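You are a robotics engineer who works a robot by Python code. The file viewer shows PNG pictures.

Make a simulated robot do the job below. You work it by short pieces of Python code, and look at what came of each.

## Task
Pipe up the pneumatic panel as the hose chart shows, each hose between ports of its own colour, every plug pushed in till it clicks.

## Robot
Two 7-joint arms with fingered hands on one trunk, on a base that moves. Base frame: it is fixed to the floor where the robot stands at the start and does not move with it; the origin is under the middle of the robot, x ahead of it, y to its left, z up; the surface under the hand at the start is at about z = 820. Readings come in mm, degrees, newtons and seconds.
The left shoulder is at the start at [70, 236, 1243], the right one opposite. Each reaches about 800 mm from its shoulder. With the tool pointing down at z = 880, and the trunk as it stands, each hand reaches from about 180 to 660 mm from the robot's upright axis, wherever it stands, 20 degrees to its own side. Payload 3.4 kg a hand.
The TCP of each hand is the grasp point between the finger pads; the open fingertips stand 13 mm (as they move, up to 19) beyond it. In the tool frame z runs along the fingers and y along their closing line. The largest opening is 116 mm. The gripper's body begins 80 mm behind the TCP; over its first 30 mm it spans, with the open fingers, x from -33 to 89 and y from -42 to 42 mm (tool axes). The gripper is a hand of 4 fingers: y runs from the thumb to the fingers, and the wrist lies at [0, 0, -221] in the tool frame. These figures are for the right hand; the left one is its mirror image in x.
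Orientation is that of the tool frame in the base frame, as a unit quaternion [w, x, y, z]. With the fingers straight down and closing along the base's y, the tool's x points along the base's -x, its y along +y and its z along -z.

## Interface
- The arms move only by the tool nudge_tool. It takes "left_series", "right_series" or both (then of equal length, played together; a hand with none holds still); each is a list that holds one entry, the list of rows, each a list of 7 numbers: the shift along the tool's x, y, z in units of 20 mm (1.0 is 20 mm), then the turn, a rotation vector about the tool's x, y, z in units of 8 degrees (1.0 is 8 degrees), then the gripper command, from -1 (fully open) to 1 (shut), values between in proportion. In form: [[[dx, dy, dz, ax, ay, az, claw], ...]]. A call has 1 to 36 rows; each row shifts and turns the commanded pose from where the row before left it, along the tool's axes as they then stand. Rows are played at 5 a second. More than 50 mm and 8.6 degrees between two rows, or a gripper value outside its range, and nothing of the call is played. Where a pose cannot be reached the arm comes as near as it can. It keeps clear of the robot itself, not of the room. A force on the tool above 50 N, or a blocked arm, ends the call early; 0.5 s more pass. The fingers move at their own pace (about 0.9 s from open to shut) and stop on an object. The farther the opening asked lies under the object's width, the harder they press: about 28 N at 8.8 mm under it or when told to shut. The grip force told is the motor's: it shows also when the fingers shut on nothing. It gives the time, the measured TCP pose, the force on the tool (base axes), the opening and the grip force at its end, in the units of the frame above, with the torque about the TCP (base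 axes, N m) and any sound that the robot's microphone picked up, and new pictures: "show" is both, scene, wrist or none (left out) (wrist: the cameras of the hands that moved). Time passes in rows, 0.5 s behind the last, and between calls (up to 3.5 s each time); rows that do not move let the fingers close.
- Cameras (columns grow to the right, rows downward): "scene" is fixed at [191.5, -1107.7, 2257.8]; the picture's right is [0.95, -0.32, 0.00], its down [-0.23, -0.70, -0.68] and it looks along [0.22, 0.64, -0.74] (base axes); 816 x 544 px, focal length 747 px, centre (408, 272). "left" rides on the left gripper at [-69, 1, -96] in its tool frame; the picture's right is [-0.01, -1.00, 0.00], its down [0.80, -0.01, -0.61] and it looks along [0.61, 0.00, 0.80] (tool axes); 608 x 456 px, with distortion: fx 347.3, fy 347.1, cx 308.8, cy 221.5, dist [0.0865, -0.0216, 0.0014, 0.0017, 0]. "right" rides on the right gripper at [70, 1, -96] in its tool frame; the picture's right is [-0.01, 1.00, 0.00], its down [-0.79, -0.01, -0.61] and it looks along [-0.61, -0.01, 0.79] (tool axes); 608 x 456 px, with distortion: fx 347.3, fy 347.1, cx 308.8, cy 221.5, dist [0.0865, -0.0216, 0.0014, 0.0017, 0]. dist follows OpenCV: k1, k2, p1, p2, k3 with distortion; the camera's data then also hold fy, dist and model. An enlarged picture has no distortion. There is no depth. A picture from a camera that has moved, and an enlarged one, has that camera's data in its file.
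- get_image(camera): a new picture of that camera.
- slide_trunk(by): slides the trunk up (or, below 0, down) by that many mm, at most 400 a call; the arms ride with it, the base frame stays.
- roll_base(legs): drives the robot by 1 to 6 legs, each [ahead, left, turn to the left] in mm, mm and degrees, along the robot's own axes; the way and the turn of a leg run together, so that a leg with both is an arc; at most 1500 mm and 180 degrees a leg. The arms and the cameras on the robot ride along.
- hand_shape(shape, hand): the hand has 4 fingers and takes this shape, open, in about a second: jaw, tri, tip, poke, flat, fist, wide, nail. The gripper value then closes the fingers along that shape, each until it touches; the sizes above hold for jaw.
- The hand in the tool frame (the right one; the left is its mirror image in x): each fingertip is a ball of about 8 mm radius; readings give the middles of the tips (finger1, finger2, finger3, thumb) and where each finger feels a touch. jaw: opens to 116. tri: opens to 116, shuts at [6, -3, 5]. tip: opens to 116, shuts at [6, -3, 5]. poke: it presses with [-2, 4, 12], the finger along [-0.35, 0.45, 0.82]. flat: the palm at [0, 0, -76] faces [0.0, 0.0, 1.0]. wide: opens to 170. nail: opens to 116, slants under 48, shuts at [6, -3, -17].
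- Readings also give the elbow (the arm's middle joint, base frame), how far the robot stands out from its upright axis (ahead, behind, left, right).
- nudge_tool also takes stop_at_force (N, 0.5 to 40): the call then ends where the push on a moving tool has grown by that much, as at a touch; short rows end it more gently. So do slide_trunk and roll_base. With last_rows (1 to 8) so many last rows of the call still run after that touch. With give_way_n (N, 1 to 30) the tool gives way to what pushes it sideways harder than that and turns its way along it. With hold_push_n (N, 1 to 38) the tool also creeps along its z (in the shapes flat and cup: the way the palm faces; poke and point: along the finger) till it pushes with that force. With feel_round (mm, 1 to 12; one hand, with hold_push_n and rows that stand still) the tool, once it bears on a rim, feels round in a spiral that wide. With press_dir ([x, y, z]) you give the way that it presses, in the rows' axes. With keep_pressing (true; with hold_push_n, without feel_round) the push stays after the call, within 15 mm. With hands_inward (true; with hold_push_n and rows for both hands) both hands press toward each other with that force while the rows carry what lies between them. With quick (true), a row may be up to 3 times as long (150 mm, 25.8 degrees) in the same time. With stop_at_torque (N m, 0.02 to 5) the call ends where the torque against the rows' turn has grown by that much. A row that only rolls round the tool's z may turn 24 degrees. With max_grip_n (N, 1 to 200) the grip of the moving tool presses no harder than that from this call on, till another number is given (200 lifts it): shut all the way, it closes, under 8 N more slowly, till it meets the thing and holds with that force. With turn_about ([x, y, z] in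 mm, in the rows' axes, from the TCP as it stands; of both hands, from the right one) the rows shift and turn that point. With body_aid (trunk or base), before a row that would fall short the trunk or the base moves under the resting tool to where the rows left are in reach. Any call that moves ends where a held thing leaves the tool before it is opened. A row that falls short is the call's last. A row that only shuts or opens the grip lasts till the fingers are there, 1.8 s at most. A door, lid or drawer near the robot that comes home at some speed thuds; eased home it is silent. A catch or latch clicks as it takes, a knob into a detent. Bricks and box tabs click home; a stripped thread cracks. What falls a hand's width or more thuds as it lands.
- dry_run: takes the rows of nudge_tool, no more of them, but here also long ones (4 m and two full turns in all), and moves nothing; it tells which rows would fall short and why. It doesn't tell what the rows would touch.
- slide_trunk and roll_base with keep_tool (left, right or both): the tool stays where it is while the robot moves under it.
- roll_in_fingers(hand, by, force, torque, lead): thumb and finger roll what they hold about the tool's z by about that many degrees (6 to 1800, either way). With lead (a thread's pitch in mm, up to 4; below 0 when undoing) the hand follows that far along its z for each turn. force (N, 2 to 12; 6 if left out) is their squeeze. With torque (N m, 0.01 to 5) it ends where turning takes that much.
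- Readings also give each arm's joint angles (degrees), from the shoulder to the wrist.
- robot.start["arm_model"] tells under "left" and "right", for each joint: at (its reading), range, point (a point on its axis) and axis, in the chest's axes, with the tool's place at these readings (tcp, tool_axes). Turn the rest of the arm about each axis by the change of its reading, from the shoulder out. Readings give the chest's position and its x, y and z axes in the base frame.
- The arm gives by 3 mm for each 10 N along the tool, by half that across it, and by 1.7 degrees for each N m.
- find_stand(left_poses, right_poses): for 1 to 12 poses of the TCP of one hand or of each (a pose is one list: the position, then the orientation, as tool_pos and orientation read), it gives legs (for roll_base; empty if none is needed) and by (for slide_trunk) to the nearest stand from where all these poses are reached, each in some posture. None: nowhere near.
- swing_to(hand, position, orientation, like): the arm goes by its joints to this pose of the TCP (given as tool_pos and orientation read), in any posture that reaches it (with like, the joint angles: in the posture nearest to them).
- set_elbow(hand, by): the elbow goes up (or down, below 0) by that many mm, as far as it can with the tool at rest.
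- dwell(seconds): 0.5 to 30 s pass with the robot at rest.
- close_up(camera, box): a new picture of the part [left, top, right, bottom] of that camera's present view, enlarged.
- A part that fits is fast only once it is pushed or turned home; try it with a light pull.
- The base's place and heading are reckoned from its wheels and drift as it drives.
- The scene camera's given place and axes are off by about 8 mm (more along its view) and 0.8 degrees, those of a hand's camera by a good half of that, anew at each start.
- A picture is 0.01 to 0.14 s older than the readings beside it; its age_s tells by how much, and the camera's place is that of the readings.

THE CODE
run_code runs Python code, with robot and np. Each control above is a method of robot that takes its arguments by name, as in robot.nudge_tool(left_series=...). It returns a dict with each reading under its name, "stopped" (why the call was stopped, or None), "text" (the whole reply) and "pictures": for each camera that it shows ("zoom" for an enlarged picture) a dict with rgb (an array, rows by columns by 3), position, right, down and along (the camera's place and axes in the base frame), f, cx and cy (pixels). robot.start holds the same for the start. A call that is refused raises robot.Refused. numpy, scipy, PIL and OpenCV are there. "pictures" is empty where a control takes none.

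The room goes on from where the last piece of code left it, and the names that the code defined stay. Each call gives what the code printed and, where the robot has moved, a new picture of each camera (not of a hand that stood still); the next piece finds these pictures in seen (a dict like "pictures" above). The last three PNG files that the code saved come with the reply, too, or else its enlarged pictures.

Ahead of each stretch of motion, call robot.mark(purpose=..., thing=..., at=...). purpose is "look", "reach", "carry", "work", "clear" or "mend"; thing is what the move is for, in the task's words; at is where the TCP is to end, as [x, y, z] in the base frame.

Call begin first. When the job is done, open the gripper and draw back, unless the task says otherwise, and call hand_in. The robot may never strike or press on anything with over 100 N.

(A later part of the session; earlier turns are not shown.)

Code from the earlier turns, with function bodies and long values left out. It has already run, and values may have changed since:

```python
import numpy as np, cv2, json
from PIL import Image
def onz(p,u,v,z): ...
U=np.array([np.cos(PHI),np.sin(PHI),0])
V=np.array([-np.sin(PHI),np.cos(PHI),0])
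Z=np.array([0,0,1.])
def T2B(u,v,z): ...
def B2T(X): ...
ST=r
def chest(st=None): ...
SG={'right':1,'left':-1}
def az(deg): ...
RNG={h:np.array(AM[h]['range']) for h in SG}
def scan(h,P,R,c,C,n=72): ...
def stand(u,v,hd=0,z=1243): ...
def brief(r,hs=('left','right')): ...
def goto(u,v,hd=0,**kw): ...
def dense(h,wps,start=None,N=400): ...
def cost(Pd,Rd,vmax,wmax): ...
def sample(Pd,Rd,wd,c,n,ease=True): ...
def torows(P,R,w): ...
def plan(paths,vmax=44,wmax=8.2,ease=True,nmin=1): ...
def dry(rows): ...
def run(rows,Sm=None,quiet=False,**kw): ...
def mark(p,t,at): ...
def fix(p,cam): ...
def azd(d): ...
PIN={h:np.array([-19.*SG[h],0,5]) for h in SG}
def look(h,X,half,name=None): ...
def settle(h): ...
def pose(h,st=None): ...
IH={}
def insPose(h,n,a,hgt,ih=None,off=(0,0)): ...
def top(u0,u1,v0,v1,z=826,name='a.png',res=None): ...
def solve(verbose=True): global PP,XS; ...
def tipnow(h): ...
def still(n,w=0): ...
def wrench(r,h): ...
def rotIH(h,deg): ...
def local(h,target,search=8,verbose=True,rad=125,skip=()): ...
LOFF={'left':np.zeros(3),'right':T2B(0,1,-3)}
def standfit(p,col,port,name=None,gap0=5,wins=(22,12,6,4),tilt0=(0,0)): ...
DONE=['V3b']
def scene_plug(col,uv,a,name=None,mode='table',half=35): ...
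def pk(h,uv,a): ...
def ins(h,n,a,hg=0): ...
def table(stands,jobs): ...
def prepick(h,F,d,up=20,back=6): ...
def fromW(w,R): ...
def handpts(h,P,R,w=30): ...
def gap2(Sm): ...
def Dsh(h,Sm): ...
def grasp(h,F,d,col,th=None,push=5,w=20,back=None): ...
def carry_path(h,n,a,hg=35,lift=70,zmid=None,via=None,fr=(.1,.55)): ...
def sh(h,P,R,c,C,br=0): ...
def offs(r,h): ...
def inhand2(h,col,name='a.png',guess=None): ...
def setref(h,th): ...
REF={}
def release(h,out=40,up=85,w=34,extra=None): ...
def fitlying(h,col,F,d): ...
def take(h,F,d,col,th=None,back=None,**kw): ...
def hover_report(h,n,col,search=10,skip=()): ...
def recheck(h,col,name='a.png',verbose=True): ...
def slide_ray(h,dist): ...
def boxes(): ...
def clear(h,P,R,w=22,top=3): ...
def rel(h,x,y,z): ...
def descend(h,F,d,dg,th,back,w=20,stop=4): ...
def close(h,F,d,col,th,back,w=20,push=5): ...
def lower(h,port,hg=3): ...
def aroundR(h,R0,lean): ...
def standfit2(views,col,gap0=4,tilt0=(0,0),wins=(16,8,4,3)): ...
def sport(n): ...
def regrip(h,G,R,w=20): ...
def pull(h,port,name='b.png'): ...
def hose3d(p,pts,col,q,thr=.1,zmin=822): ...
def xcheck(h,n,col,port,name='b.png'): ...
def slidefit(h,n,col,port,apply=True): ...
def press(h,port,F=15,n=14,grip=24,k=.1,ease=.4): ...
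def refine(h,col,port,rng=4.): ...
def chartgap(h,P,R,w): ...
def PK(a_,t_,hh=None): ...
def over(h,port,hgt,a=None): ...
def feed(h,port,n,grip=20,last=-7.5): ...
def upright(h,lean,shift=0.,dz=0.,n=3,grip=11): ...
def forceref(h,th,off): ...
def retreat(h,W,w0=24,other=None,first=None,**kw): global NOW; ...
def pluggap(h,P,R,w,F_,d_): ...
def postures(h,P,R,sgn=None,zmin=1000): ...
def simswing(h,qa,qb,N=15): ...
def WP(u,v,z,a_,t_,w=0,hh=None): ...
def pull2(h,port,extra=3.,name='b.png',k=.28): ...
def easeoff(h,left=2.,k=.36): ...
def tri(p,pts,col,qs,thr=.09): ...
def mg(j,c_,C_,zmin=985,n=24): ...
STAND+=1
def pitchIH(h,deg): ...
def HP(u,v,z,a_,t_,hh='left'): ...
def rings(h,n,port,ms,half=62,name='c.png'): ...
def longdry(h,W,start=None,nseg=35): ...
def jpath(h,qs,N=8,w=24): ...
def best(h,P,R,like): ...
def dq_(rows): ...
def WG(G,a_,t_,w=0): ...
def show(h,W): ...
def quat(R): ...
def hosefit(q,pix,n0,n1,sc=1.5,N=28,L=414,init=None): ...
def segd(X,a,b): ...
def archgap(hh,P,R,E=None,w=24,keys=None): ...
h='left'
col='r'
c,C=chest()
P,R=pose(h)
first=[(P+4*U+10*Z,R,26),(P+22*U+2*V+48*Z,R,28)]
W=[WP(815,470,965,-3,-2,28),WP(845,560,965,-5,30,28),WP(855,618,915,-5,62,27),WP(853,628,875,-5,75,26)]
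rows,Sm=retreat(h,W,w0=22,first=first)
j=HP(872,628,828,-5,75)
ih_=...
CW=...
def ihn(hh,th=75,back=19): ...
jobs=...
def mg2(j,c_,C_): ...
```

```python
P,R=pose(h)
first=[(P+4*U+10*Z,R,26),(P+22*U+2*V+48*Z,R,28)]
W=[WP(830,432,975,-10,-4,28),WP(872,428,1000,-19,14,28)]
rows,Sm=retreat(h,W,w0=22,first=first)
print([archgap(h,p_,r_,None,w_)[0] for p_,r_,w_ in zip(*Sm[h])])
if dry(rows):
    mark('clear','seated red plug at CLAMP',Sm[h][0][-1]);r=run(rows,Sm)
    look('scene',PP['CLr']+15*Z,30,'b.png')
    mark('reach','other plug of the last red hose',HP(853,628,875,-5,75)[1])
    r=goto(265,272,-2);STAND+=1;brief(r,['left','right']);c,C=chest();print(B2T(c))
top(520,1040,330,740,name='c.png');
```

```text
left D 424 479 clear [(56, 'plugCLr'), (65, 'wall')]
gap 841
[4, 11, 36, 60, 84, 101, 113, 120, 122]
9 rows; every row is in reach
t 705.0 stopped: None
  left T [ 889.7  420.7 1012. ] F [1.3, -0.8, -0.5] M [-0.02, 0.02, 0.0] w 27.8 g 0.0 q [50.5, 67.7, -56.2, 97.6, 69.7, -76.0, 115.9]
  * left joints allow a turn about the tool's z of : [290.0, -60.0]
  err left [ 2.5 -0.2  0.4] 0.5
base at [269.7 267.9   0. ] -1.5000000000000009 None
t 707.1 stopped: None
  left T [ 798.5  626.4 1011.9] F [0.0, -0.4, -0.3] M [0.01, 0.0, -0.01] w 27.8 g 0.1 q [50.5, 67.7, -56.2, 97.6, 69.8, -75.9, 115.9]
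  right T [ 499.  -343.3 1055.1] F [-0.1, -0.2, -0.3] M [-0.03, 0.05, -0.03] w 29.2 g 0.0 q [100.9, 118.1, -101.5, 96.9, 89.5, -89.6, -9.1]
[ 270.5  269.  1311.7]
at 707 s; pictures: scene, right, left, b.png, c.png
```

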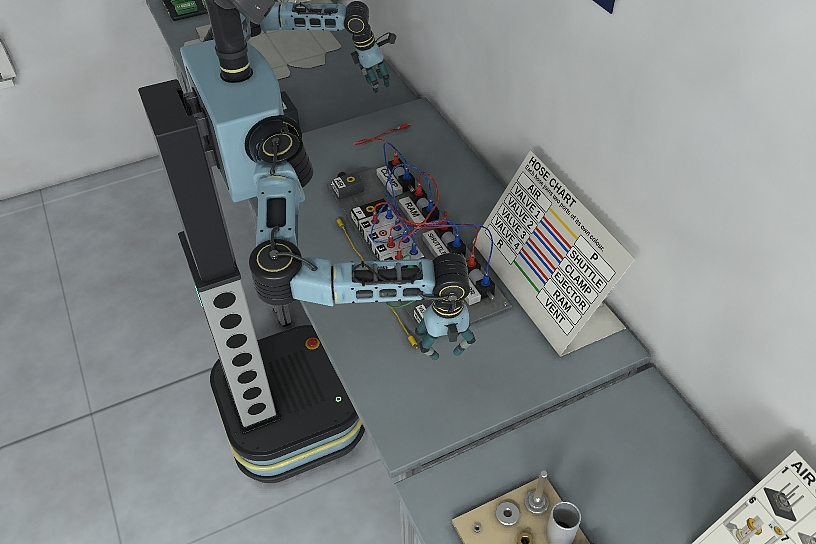

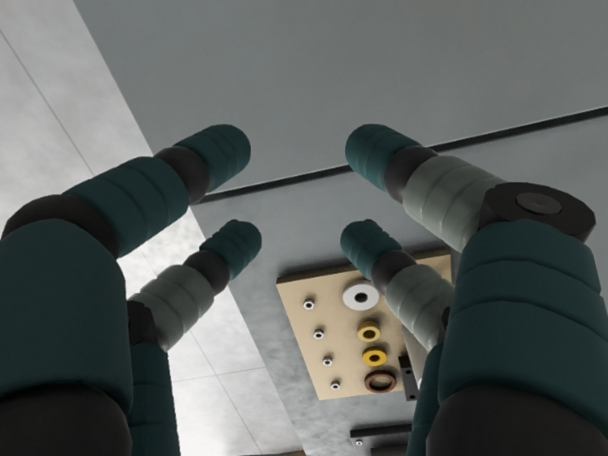

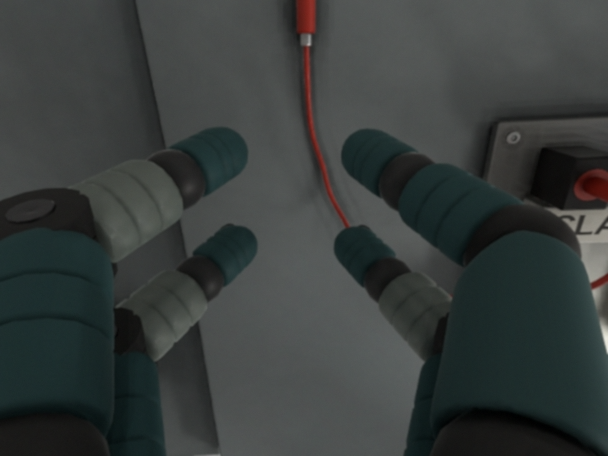

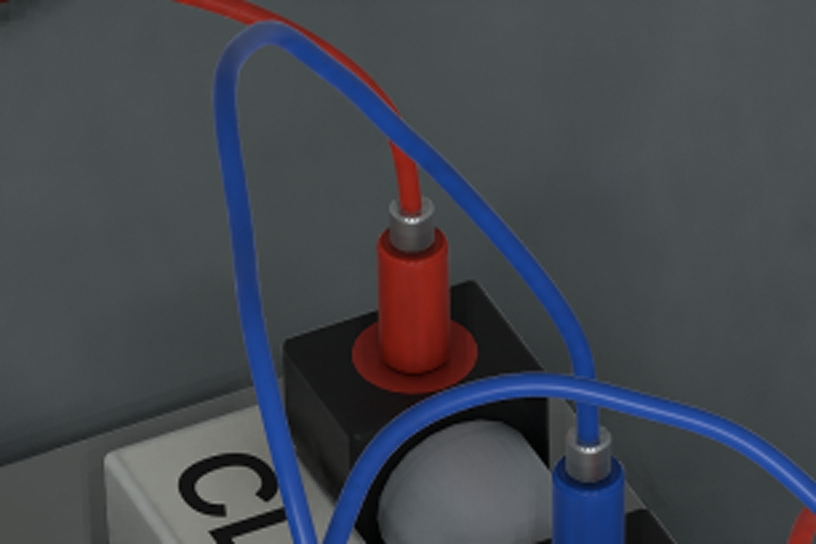

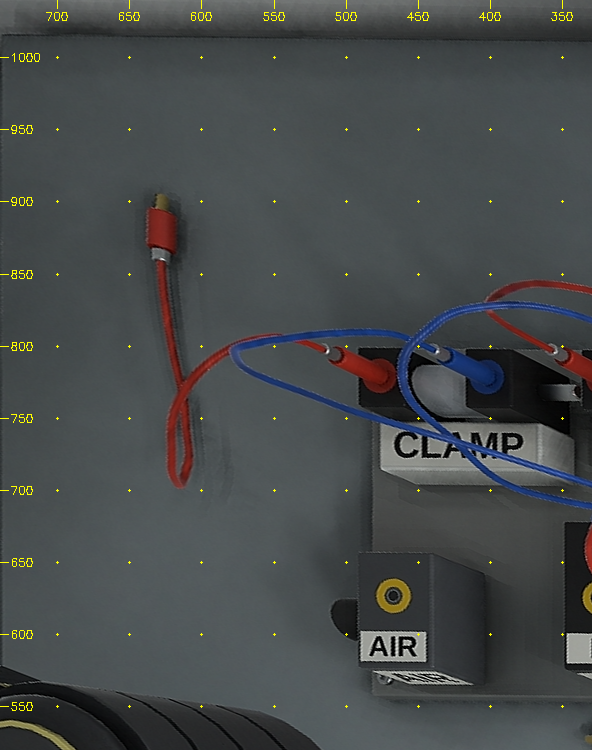

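```python
F,d=scene_plug('r',(882,628),-2,'a.png')
p=fix(seen['left'],'left');print('rear by hand cam',B2T(onz(p,306,33,826)),B2T(onz(p,307,60,822)))
q0=np.array(ST['left_joint angles'])
jh=HP(850,624,874,-4,75)
o,D=scan(*jh,c,C,36);print(D)
for b in o:
    if b[0]>15 and b[1][4]>0 and b[1][5]<0:print('   mg %d'%b[0],b[1].round(),'elbow',B2T(b[2]).round())
for like in([-5,5,55,65,85,-45,-10],[-12,14,38,70,115,-30,-10]):
    qb=best(h,jh[1],jh[2],np.array(like));print(qb.round())
    for p_,r_,w_ in jpath(h,[q0,qb],N=8):
        g=p_+r_@PIN[h];X,rad=handpts(h,p_,r_,28);print('   ',B2T(g).round(),'wrist',B2T(p_-221*r_[:,2]).round(),'lean %.0f'%np.degrees(np.arccos(-r_[2,2])),'zaz %.0f'%azd(r_[:,2]),clear(h,p_,r_,28,1)[0][:2],int((X[:,2]-rad).min()))
```

```text
scene plug [892.7 626.7 826.5] az -0.9 dz 0.00 (102, 40)
rear by hand cam [862.4 622.4 826. ] [845.2 622.3 822. ]
484.6112352116483
   mg 17 [  4.  -6.  35.  78.  74. -34.   1.] elbow [ 386.  490. 1041.]
   mg 23 [  0.   0.  27.  78.  79. -29.   4.] elbow [ 373.  515. 1039.]
   mg 29 [ -2.   6.  20.  78.  86. -23.   5.] elbow [ 362.  540. 1041.]
   mg 35 [ -4.  12.  12.  78.  94. -17.   5.] elbow [ 356.  567. 1045.]
   mg 41 [ -5.  19.   5.  78. 106. -11.   1.] elbow [ 353.  593. 1053.]
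   mg 28 [ -5.  26.  -2.  78. 136.  -6. -21.] elbow [ 354.  619. 1064.]
[ 13. -15.  51.  78.  63. -46.  -6.]
    [ 835.  553. 1042.] wrist [ 761.  598. 1252.] lean 27 zaz -29 (129, 'wall') 1032
    [ 879.  500. 1085.] wrist [ 774.  588. 1266.] lean 42 zaz -38 (98, 'wall') 1075
    [ 913.  476. 1124.] wrist [ 780.  595. 1265.] lean 56 zaz -41 (70, 'wall') 1114
    [ 938.  484. 1144.] wrist [ 781.  614. 1242.] lean 69 zaz -39 (51, 'wall') 1135
    [ 953.  518. 1132.] wrist [ 772.  639. 1195.] lean 79 zaz -34 (43, 'wall') 1124
    [ 950.  564. 1081.] wrist [ 748.  657. 1126.] lean 83 zaz -25 (51, 'wall') 1063
    [919. 606. 991.] wrist [ 704.  660. 1040.] lean 82 zaz -14 (85, 'wall') 975
    [850. 624. 874.] wrist [637. 639. 951.] lean 75 zaz -4 (99, 'plate') 866
[ -5.  22.   1.  78. 117.  -8.  -6.]
    [799. 561. 994.] wrist [ 749.  614. 1209.] lean 23 zaz -40 (133, 'plugCLr') 982
    [820. 506. 992.] wrist [ 753.  606. 1184.] lean 36 zaz -52 (106, 'plugCLr') 978
    [841. 467. 996.] wrist [ 752.  602. 1155.] lean 50 zaz -54 (108, 'plugCLr') 981
    [ 862.  452. 1000.] wrist [ 746.  604. 1122.] lean 62 zaz -51 (116, 'wall') 986
    [882. 462. 996.] wrist [ 733.  609. 1084.] lean 72 zaz -43 (105, 'wall') 983
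    [893. 499. 975.] wrist [ 712.  618. 1042.] lean 78 zaz -33 (100, 'wall') 963
    [886. 555. 935.] wrist [680. 628. 997.] lean 79 zaz -19 (104, 'plugCLr') 925
    [850. 624. 874.] wrist [637. 639. 951.] lean 75 zaz -4 (99, 'plate') 866
at 707 s; pictures: a.png
```

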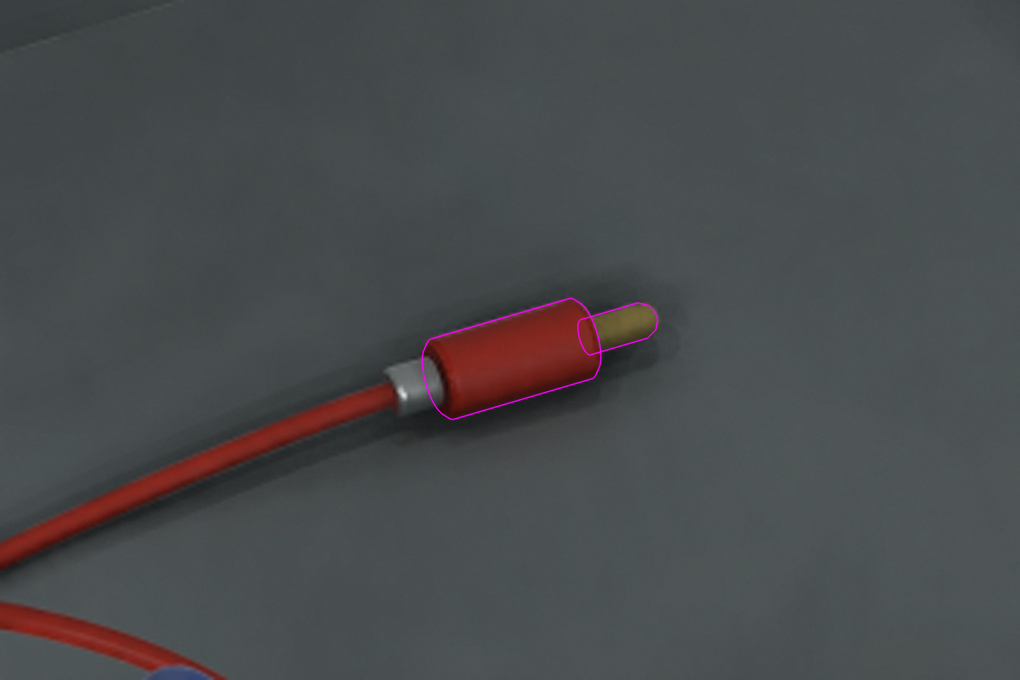

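```python
CW=[WP(862,615,880,-12,72),WP(790,570,935,-42,54),WP(685,520,955,-95,38),WP(590,430,950,-138,26),WP(572,320,945,-158,8),WP(585,235,955,-170,-8),(*insPose(h,'V2r',-175,38,ih_),0),(*insPose(h,'V2r',-175,-12,ih_),0)]
for a_ in(-4,-10):
    W=[WP(822,626,945,(a_-3)/2,42,27),WP(848,624,876,a_,75,26)]
    rows,Sm=plan({h:W});print(a_,dq_(rows))
    S_=longdry(h,W+[WP(870,622,828,a_,75,20)]+CW)
```

```text
-4 every row is in reach
left hand would fall short: row 25, 27, 28, 29, 30, 31, 32, 34, 35 (row 25: joint 3, 7 at its end (1 is at the shoulder); short by 11.0 mm and 3.0 degrees; another posture of the arm reaches the last pose; with body_aid the robot looks for a place from which the rows are in reach)
-10 every row is in reach
left hand would fall short: row 25, 27, 28, 29, 30, 31, 32, 34, 35 (row 25: joint 3, 7 at its end (1 is at the shoulder); short by 11.0 mm and 3.0 degrees; another posture of the arm reaches the last pose; with body_aid the robot looks for a place from which the rows are in reach)
at 707 s; pictures: scene
```

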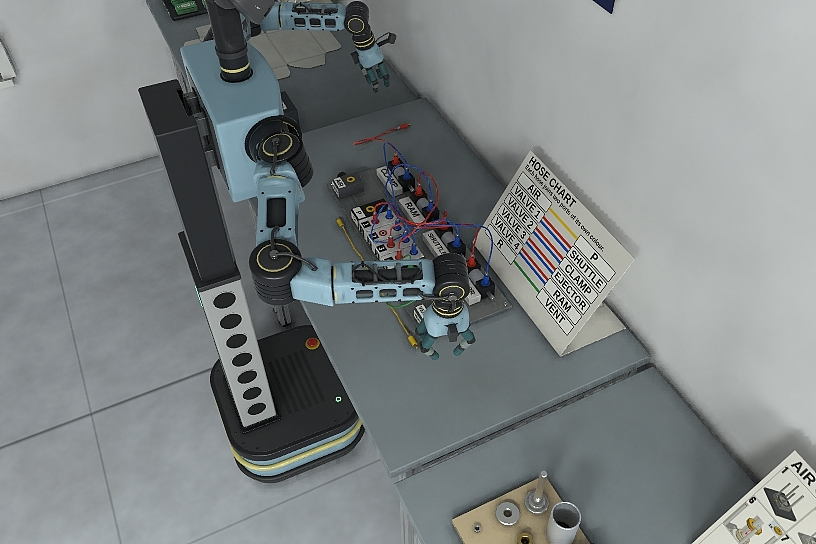

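```python
def ld(h,W,nseg=35):
    Pd,Rd,wd=dense(h,W,None);cc=cost(Pd,Rd,44,8.2);Sm_=sample(Pd,Rd,wd,cc,nseg,False);return dq_({h:torows(*Sm_)})
tail=[WP(590,430,950,-130,8),WP(572,320,945,-155,0),WP(585,235,955,-170,-10),(*insPose(h,'V2r',-175,38,ih_),0),(*insPose(h,'V2r',-175,-12,ih_),0)]
W=[WP(822,626,945,-3,42,27),WP(848,624,876,-3,75,26),WP(870,622,828,-3,75,20)]
for nm,hd in[('a',[WP(862,620,880,-3,62),WP(820,600,935,-3,35),WP(750,560,955,-35,20),WP(675,510,955,-85,14)]),
             ('b',[WP(862,620,880,2,62),WP(820,600,935,6,30),WP(750,560,955,-30,15),WP(675,510,955,-85,12)]),
             ('c',[WP(862,620,880,-5,62),WP(820,600,935,-12,35),WP(750,560,955,-45,20),WP(675,510,955,-90,14)])]:
    print(nm,ld(h,W+hd+tail))
print(ld(h,hd[1:]+tail))
```

```text
a every row is in reach
b every row is in reach
c every row is in reach
every row is in reach
at 707 s; pictures: scene
```

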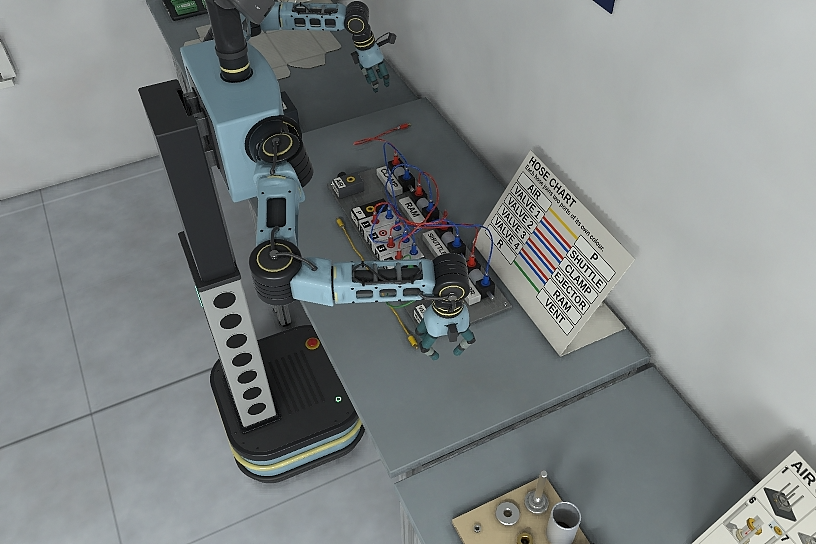

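```python
W=[WP(820,625,945,-3,42,27),WP(850,623,868,-2,75,25)]
rows,Sm=plan({h:W})
if dry(rows):
    mark('reach','other plug of the last red hose',HP(870,623,828,-2,75)[1])
    r=run(rows,Sm)
    F,d=fitlying(h,col,T2B(888.5,622.5,825.5),az(-1));print(B2T(F))
```

```text
9 rows; every row is in reach
t 709.8 stopped: None
  left T [848.8 622.9 889. ] F [-0.1, -0.1, -0.1] M [-0.01, 0.02, -0.06] w 25.0 g 0.1 q [-6.1, 22.0, 0.1, 79.3, -52.8, 4.5, 164.6]
  * left joints allow a turn about the tool's z of : [360.0, -120.0]
  err left [-0.5  1.   1.7] 0.0
  table [888.7 622.5 825.5] -1.8 (96, 32)
  free5 [886.9 622.6 827.8] -1.8 pitch 0.1 (101, 33)
  free  [886.9 622.6 827.9] -1.8 (101, 32)
[887.4 622.6 827.2]
at 710 s; pictures: scene, left, a.png
```

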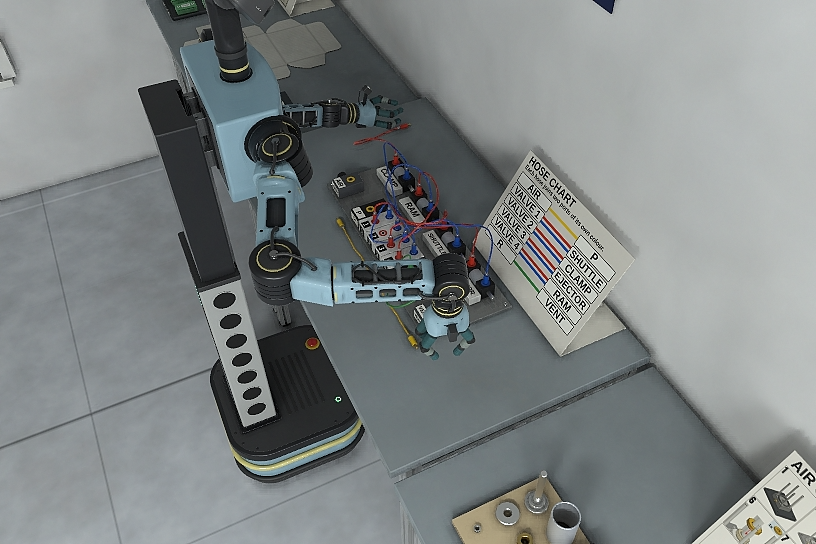

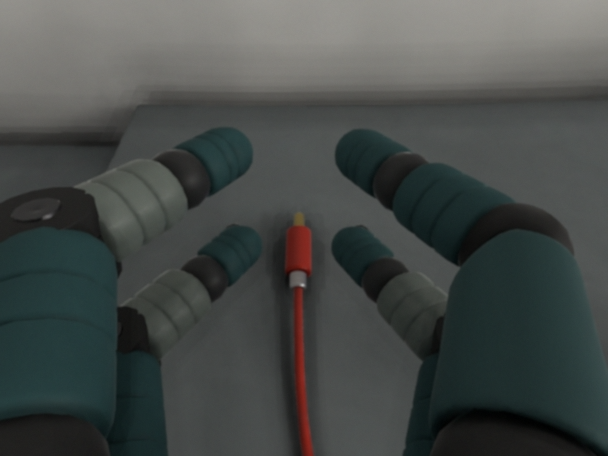

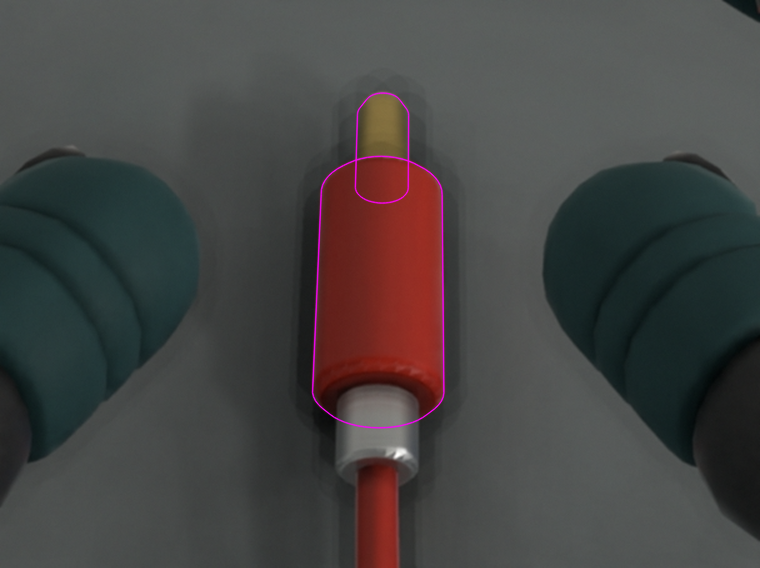

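```python
Wd=[WP(866,622.6,841,-2,75,22),WP(868,622.6,829,-2,75,20),WP(868,622.6,827,-2,75,20)]
for nm,hd in[('a',[WP(862,620,880,-3,62),WP(820,600,935,-3,35),WP(750,560,955,-35,20),WP(675,510,955,-85,14)]),
             ('b',[WP(862,620,880,2,62),WP(820,600,935,6,30),WP(750,560,955,-30,15),WP(675,510,955,-85,12)]),
             ('c',[WP(862,620,880,-5,62),WP(820,600,935,-12,35),WP(750,560,955,-45,20),WP(675,510,955,-90,14)]),
             ('d',[WP(862,615,880,-12,72),WP(790,570,935,-42,54),WP(685,520,955,-95,38)])]:
    print(nm,ld(h,Wd+hd+tail))
for a_ in(-2,-8,-14):
    j=HP(868,622.6,827,a_,75);o,D=scan(*j,c,C,36);print(a_,D)
    for b in o:
        if b[0]>5 and b[2][2]<1110 and B2T(b[2])[1]>520:print('   mg %d'%b[0],b[1].round(),'elbow',B2T(b[2]).round())
```

```text
a every row is in reach
b every row is in reach
c every row is in reach
d left hand would fall short: row 18, 19, 20, 21, 22, 23, 24, 25 (row 18: joint 3, 7 at its end (1 is at the shoulder); short by 9.0 mm and 3.0 degrees;
-2 528.4590260381663
   mg 24 [   6.   30.  -22.   60. -139.  -15.  -95.] elbow [ 402.  628. 1075.]
   mg 53 [  6.  30. -22.  60.  41.  15.  85.] elbow [ 402.  628. 1075.]
   mg 43 [   9.   35.  -32.   60. -120.  -19. -105.] elbow [ 410.  644. 1086.]
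   mg 57 [  9.  35. -32.  60.  60.  19.  75.] elbow [ 410.  644. 1086.]
   mg 57 [  13.   39.  -42.   60. -107.  -23. -111.] elbow [ 421.  657. 1098.]
   mg 58 [ 13.  39. -42.  60.  73.  23.  69.] elbow [ 421.  657. 1098.]
   mg 27 [  6.   4.  22.  60. 106. -23. -22.] elbow [ 403.  532. 1045.]
   mg 13 [  6.   4.  22.  60. -74.  23. 158.] elbow [ 403.  532. 1045.]
   mg 32 [  5.   9.  13.  60. 120. -19. -27.] elbow [ 397.  552. 1047.]
   mg 18 [  5.   9.  13.  60. -60.  19. 153.] elbow [ 397.  552. 1047.]
   mg 25 [  4.  15.   5.  60. 139. -15. -37.] elbow [ 394.  572. 1051.]
   mg 29 [  4.  15.   5.  60. -41.  15. 143.] elbow [ 394.  572. 1051.]
   mg 42 [  4.  20.  -3.  60. -16.  13. 125.] elbow [ 393.  592. 1057.]
   mg 47 [  5.  25. -12.  60.  15.  13. 103.] elbow [ 396.  611. 1065.]
-8 535.4550724581857
   mg 53 [  7.  30. -19.  57.   7.  18. 117.] elbow [ 407.  631. 1078.]
   mg 12 [  10.   35.  -29.   57. -151.  -19.  -77.] elbow [ 413.  645. 1088.]
   mg 54 [ 10.  35. -29.  57.  29.  19. 103.] elbow [ 413.  645. 1088.]
   mg 31 [  13.   39.  -40.   57. -133.  -22.  -87.] elbow [ 423.  658. 1100.]
   mg 54 [ 13.  39. -40.  57.  47.  22.  93.] elbow [ 423.  658. 1100.]
   mg 24 [ 11.   2.  33.  57.  92. -36. -19.] elbow [ 421.  524. 1049.]
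   mg 10 [ 11.   2.  33.  57. -88.  36. 161.] elbow [ 421.  524. 1049.]
   mg 29 [  9.   6.  24.  57. 101. -31. -20.] elbow [ 412.  542. 1049.]
   mg 11 [  9.   6.  24.  57. -79.  31. 160.] elbow [ 412.  542. 1049.]
   mg 33 [  7.  11.  16.  57. 113. -27. -22.] elbow [ 405.  560. 1051.]
   mg 14 [  7.  11.  16.  57. -67.  27. 158.] elbow [ 405.  560. 1051.]
   mg 37 [  6.  16.   7.  57. 126. -23. -28.] elbow [ 402.  578. 1054.]
   mg 19 [  6.  16.   7.  57. -54.  23. 152.] elbow [ 402.  578. 1054.]
   mg 20 [  6.  21.  -1.  57. 143. -20. -36.] elbow [ 401.  597. 1060.]
   mg 28 [  6.  21.  -1.  57. -37.  20. 144.] elbow [ 401.  597. 1060.]
   mg 40 [  6.  26. -10.  57. -16.  18. 131.] elbow [ 402.  614. 1068.]
-14 544.5240612849935
   mg 37 [ 10.  31. -18.  52. -14.  24. 134.] elbow [ 416.  632. 1081.]
   mg 47 [ 12.  35. -28.  52.   4.  24. 124.] elbow [ 421.  645. 1091.]
   mg 6 [  15.   39.  -39.   52. -158.  -25.  -65.] elbow [ 429.  657. 1101.]
   mg 49 [ 15.  39. -39.  52.  22.  25. 115.] elbow [ 429.  657. 1101.]
   mg 24 [ 17.   1.  44.  52.  80. -48. -20.] elbow [ 444.  524. 1057.]
   mg 12 [  17.    1.   44.   52. -100.   48.  160.] elbow [ 444.  524. 1057.]
   mg 27 [ 14.   5.  35.  52.  89. -44. -20.] elbow [ 433.  538. 1055.]
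   mg 11 [ 14.   5.  35.  52. -91.  44. 160.] elbow [ 433.  538. 1055.]
   mg 31 [ 12.   8.  27.  52.  98. -40. -20.] elbow [ 425.  553. 1054.]
   mg 11 [ 12.   8.  27.  52. -82.  40. 160.] elbow [ 425.  553. 1054.]
   mg 35 [ 10.  13.  18.  52. 108. -36. -21.] elbow [ 418.  569. 1056.]
   mg 13 [ 10.  13.  18.  52. -72.  36. 159.] elbow [ 418.  569. 1056.]
   mg 40 [  9.  17.   9.  52. 120. -32. -25.] elbow [ 414.  585. 1060.]
   mg 16 [  9.  17.   9.  52. -60.  32. 155.] elbow [ 414.  585. 1060.]
   mg 30 [  8.  22.   1.  52. 133. -28. -29.] elbow [ 412.  601. 1065.]
   mg 21 [  8.  22.   1.  52. -47.  28. 151.] elbow [ 412.  601. 1065.]
   mg 15 [  9.  26.  -8.  52. 149. -26. -37.] elbow [ 413.  617. 1072.]
   mg 28 [  9.  26.  -8.  52. -31.  26. 143.] elbow [ 413.  617. 1072.]
at 710 s; pictures: scene
```

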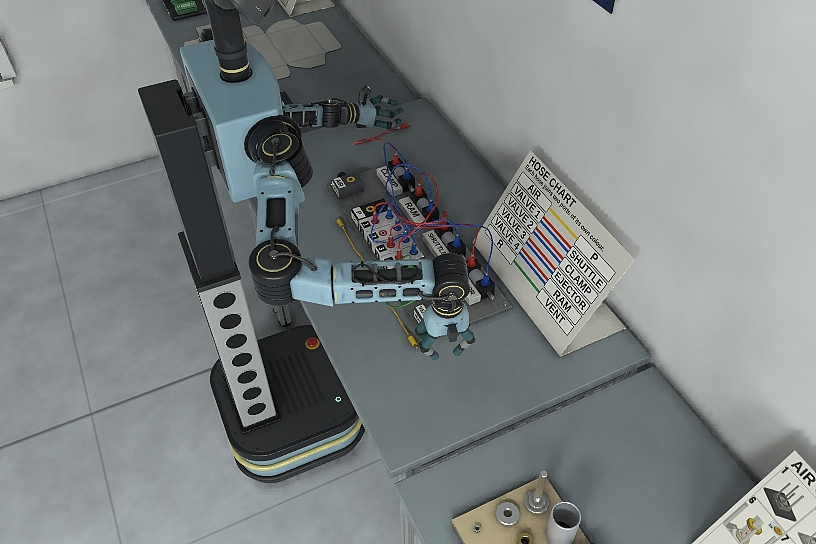

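```python
th=np.radians(75);dg=az(-2)
r=descend(h,F,d,dg,th,19,w=20)
F2,d2=fitlying(h,col,F,d);print(B2T(F2),r['left_joint angles'])
```

```text
pinch err [ 0.6 -1.3 -1. ] [0.3, -0.3, 0.6] [0.01, 0.02, 0.02] None None
  table [886.1 622.2 827.2] -0.7 (65, 25)
  free5 [889.4 622.3 823.6] -1.9 pitch 1.5 (74, 31)
  free  [888.9 622.3 824. ] -1.8 (67, 30)
[888.1 622.3 825. ] [3.0, 12.9, 7.4, 62.7, -49.2, 14.8, 148.4]
at 712 s; pictures: scene, left, a.png
```

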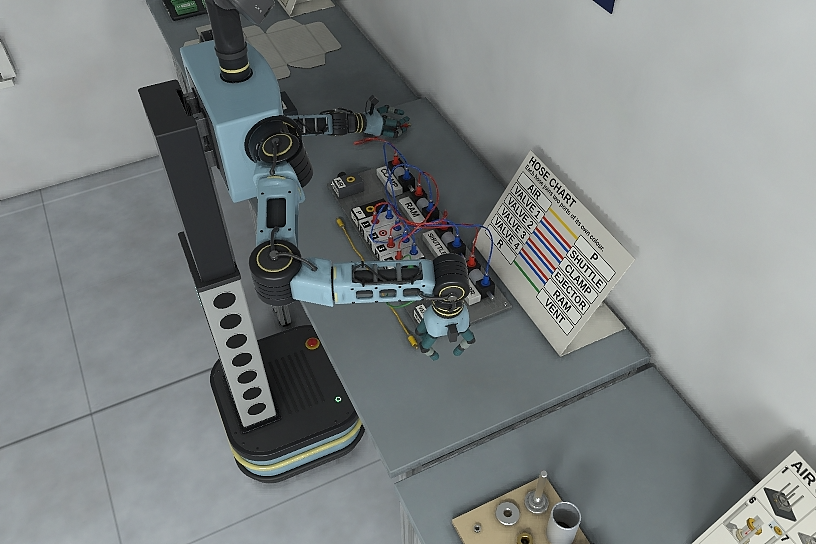

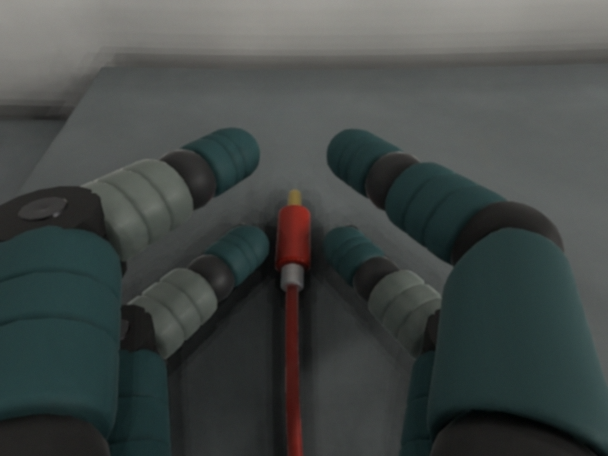

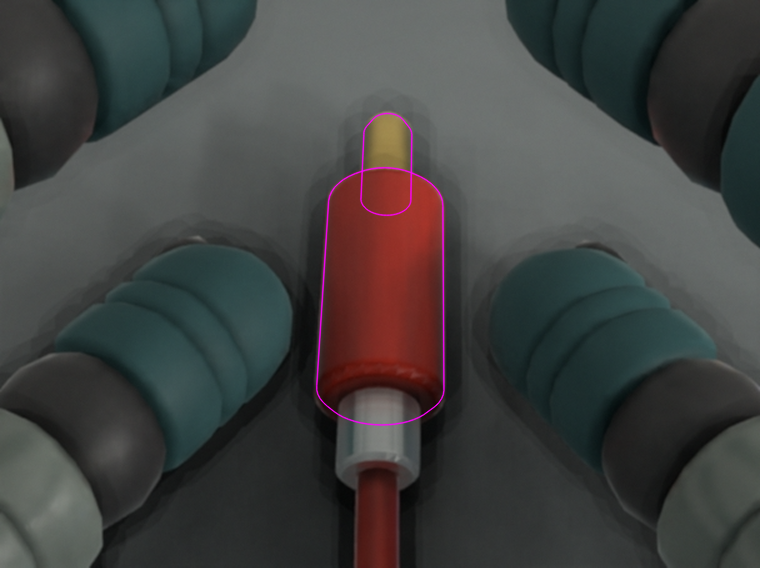

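```python
F=T2B(887.2,622.4,826.2)
r=close(h,F,d,col,th,19,w=20,push=6)
print(IH[h],REF[h])
```

```text
t 715.0 stopped: None
  left T [869.4 622.  846.1] F [0.0, 1.3, 5.9] M [0.07, 0.0, 0.04] w 0.4 g 11.7 q [4.0, 11.8, 9.0, 60.5, -48.9, 16.6, 146.1]
  * left_mean force : [-0.07, 0.49, 4.76]
  * left_touch : [None, [20.3, 10.0, 7.5], [18.4, -5.7, 5.1], None]
  * right_mean force : [0.08, 0.13, 0.01]
  * left joints allow a turn about the tool's z of : [330.0, -100.0]
  touch offset -0.4 -> axis offset -1.1 (toward camera +), z 6.3, sep 11.8
  pinch [870.3 622.8 825.2] behind by lying fit 16.9, above axis -1.0 [[-19.3, 6.7, 3.8], [18.1, 13.1, 5.2], [18.9, -10.4, 4.2], [-18.5, -3.1, 4.0]]
in hand F [13.9  1.  23.1] theta 74.7 yaw -1.6 pinch behind 18.8 off-axis [ 0.2 -1.6 -0. ] (61, 30)
  ref [14.4  1.  23.8] theta 74.8 offset -0.4 behind 19.4
(array([14.4,  1. , 23.8]), array([-0.3, -0. ,  1. ])) (array([14.4,  1. , 23.8]), array([-0.3, -0. ,  1. ]))
at 715 s; pictures: scene, left, a.png
```

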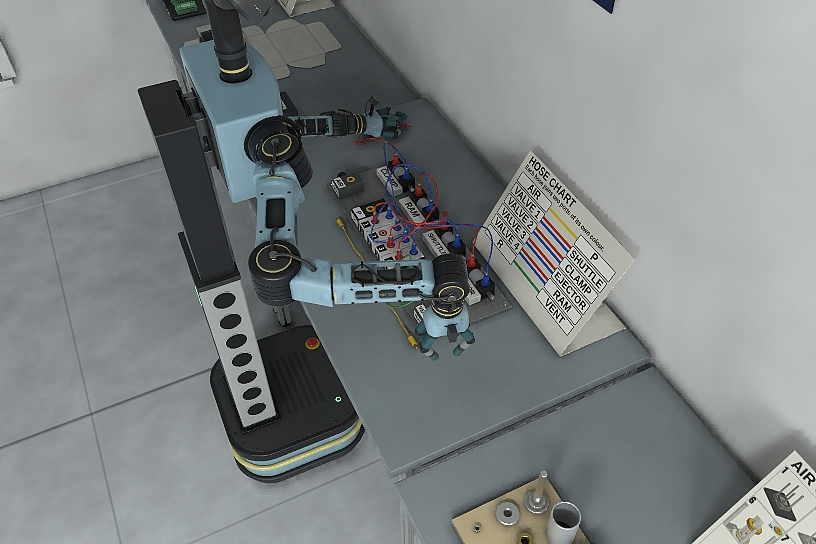

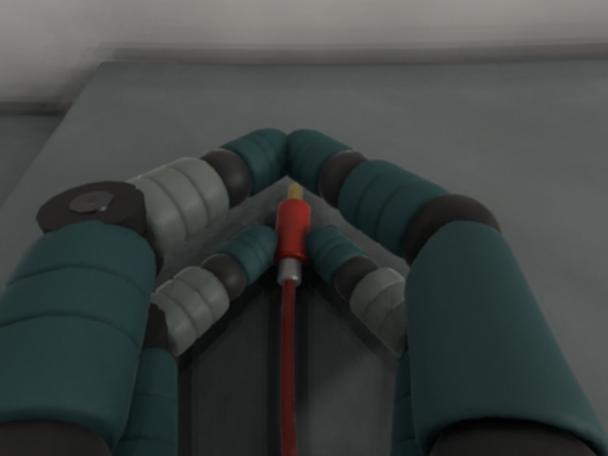

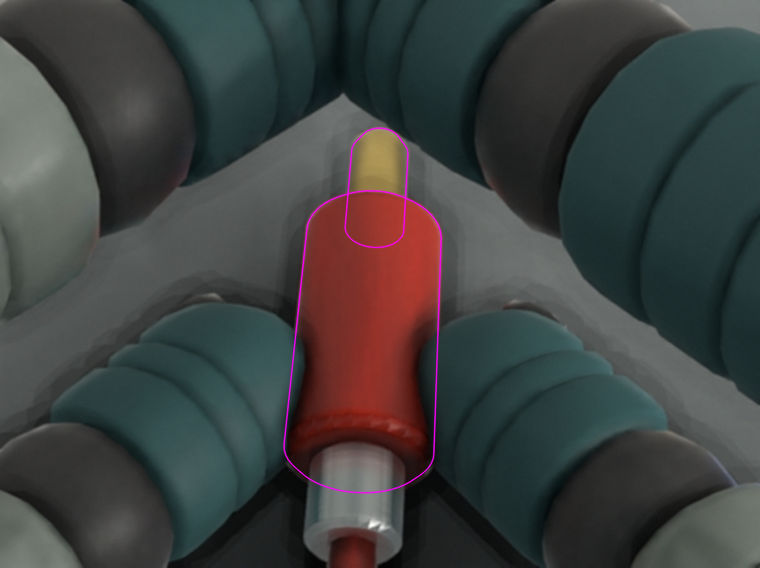

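```python
n='V2r';P,R=pose(h)
LOFF[h]=T2B(-4,-4,0)-T2B(0,0,0)
Ph,Rh=insPose(h,n,-174,62);Ph=Ph+LOFF[h]
W=[(P+14*Z,R,0),WP(860,620,882,-3,62),WP(820,600,935,-6,35),WP(750,560,958,-40,20),WP(672,510,962,-88,14),WP(588,428,962,-128,8),WP(562,320,962,-154,0),WP(572,235,968,-168,-9),(Ph,Rh,0)]
rows,Sm=plan({h:W},vmax=44);print(len(rows[h]),dq_(rows) if len(rows[h])<=36 else ld(h,W))
print([archgap(h,p_,r_,None,10)[0] for p_,r_ in zip(*Sm[h][:2])]);print([clear(h,p_,r_,10,1)[0][:2] for p_,r_ in zip(*Sm[h][:2])])
NOW={k:pose(k) for k in SG};print(min(gap2(Sm)),Dsh(h,Sm))
qa=look('scene',T2B(610,180,900),62);Image.fromarray(qa['rgb']).resize((1224,816),Image.BICUBIC).save('b.png')
```

```text
29 every row is in reach
[226, 226, 221, 217, 211, 204, 197, 191, 180, 167, 155, 147, 141, 138, 135, 124, 112, 103, 97, 88, 86, 88, 84, 78, 71, 63, 46, 24, 13, 9]
[(96, 'plate'), (100, 'plate'), (110, 'plate'), (120, 'plate'), (131, 'plate'), (132, 'plugCLr'), (128, 'plugCLr'), (126, 'plugCLr'), (124, 'plugCLr'), (118, 'plugCLr'), (107, 'plugCLr'), (98, 'plugCLr'), (92, 'plugCLr'), (89, 'plugCLr'), (88, 'plugCLr'), (86, 'plugCLr'), (89, 'plugCLr'), (97, 'AIR'), (94, 'AIR'), (89, 'AIR'), (86, 'AIR'), (86, 'AIR'), (85, 'AIR'), (85, 'AIR'), (89, 'valves'), (78, 'plugV1r'), (59, 'plugV1r'), (58, 'plugV1r'), (54, 'plugV1r'), (54, 'plugV3r')]
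385 [531, 510, 476, 452, 433, 422, 418, 412, 406, 401, 397, 391, 384, 378, 371, 364, 356, 344, 328, 312, 298, 289, 283, 282, 290, 307, 329, 356, 379, 392]
at 715 s; pictures: scene, b.png
```

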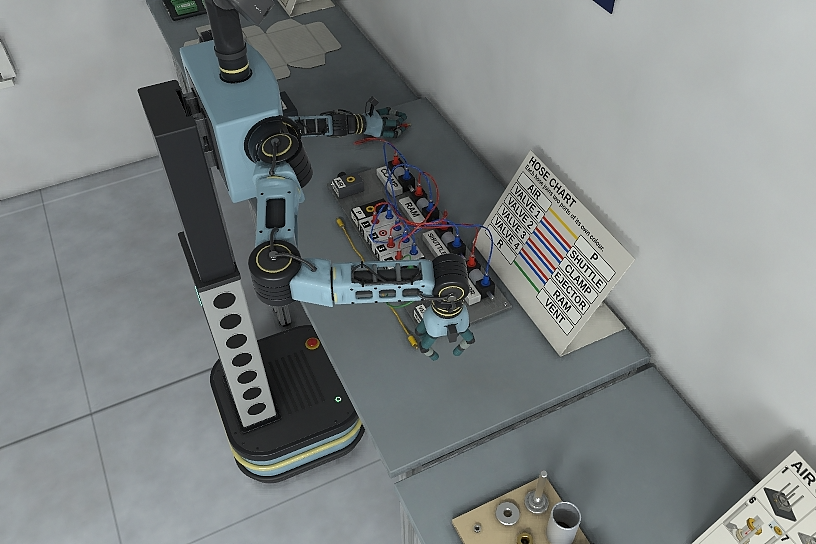

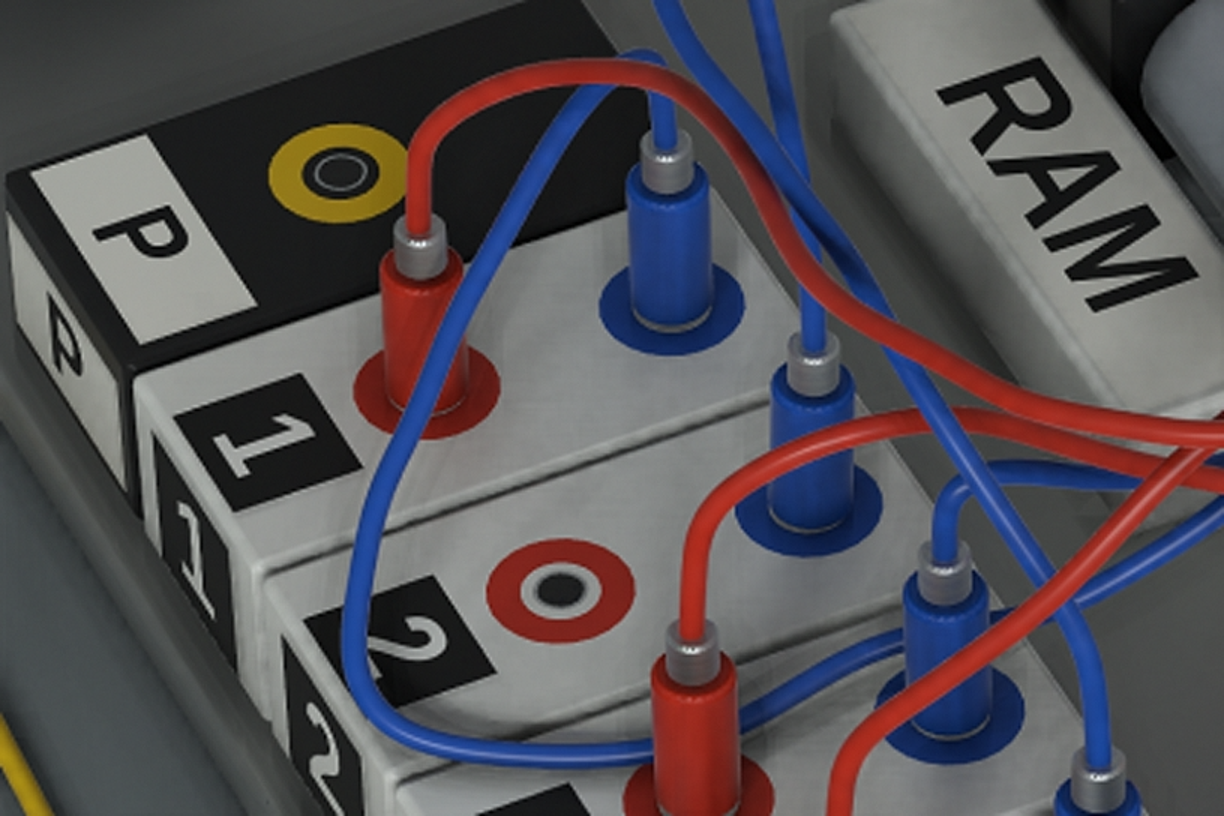

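```python
mark('carry','red hose plug to valve 2 red',insPose(h,n,-174,0)[0])
r=run(rows,Sm)
port=hover_report(h,n,col)
look('scene',T2B(640,270,940),130,'b.png');
```

```text
t 721.5 stopped: None
  left T [576.9 176.2 964.1] F [-0.7, -0.1, -1.4] M [0.03, 0.02, 0.01] w 0.1 g 12.1 q [59.5, 1.8, -93.6, 106.9, 44.9, -98.3, 21.1]
  * left_touch : [None, [18.7, 6.1, 4.2], [19.2, -7.6, 4.3], None]
  * left joints allow a turn about the tool's z of : [210.0, -170.0]
  * heard : pop
  err left [ 3.1 -3.   0.7] 0.4
  recheck: pitch -9.7 lateral -1.7 yaw 4.6 axial 0.7 66 3
  local shift [ 0.3 -2.9 -1.9] rot [0.1 0.  0.1] [('P', 65, 0.0, 11.55), ('V2r', 72, 0.0, 11.35)]
  port - tip [  6.5   5.4 -64.4] dir [-16.4  -9.5 -98.2]
at 722 s; pictures: scene, left, a.png, b.png
```

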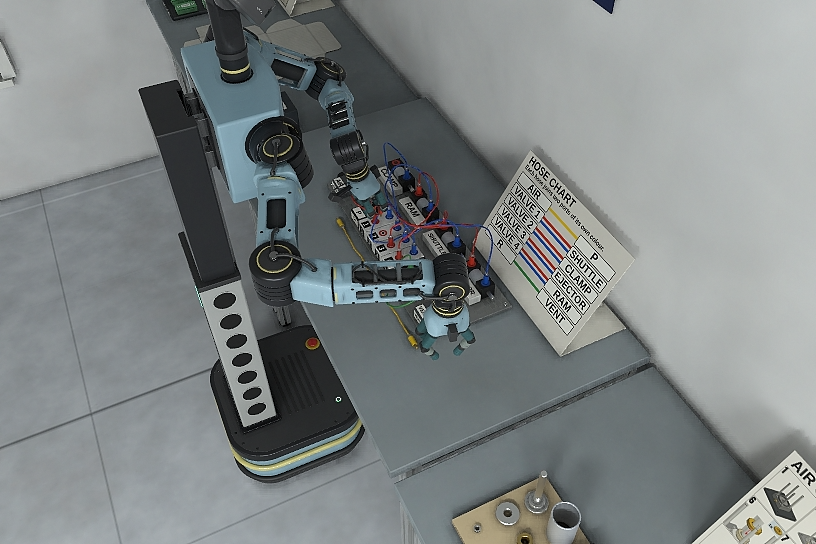

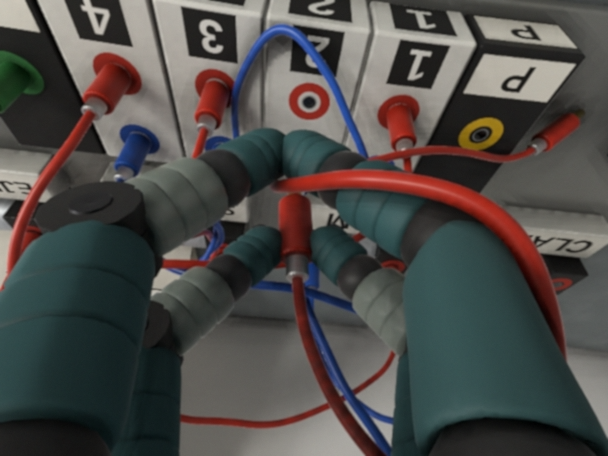

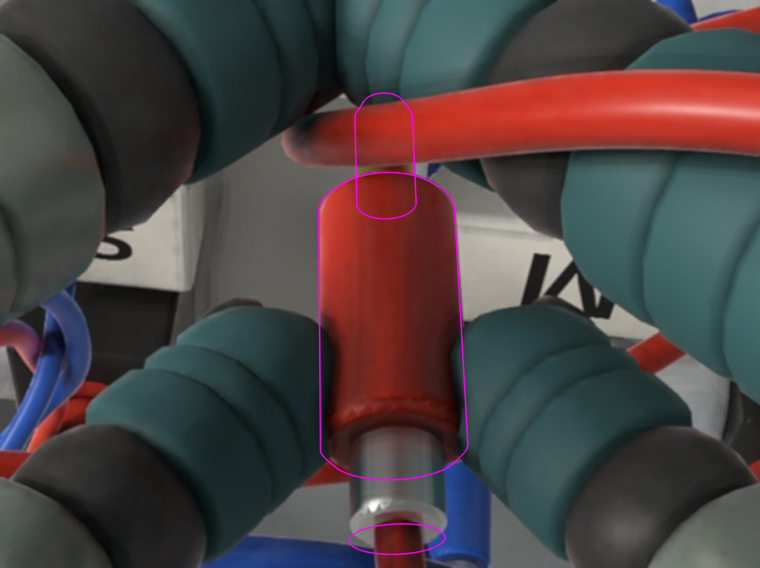

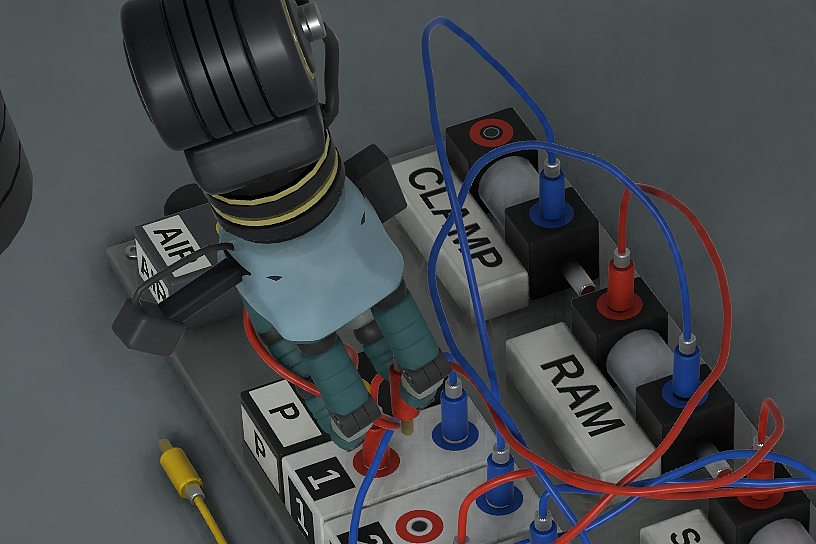

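```python
DONE.remove('CLr')
im=robot.get_image(camera='left')['pictures']['left']['rgb'];Image.fromarray(im).resize((1216,912),Image.BICUBIC).save('a.png')
qa=look('scene',T2B(590,240,930),70);Image.fromarray(qa['rgb']).resize((1224,816),Image.BICUBIC).save('b.png')
p=fix(robot.get_image(camera='left')['pictures']['left'],'left')
for z_ in(835,850,870):print(z_,'front',B2T(onz(p,575,117,z_)),'rear',B2T(onz(p,535,148,z_)),'hose',B2T(onz(p,440,149,z_)))
look(h,onz(p,555,133,835),40,'c.png')
print(ST['left_fingertips'],ST['left_ft_force'])
```

```text
835 front [611.5 350.5 835. ] rear [638.  342.3 835. ] hose [646.8 278.7 835. ]
850 front [602.4 337.1 850. ] rear [626.8 329.5 850. ] hose [635.  270.6 850. ]
870 front [590.1 319.2 870. ] rear [612.  312.4 870. ] hose [619.3 259.8 870. ]
[[-19.1, 8.4, 4.0], [18.8, 11.0, 4.4], [19.1, -11.8, 4.9], [-18.5, -3.1, 4.0]] [-0.7, -0.1, -1.4]
at 722 s; pictures: a.png, b.png, c.png
```

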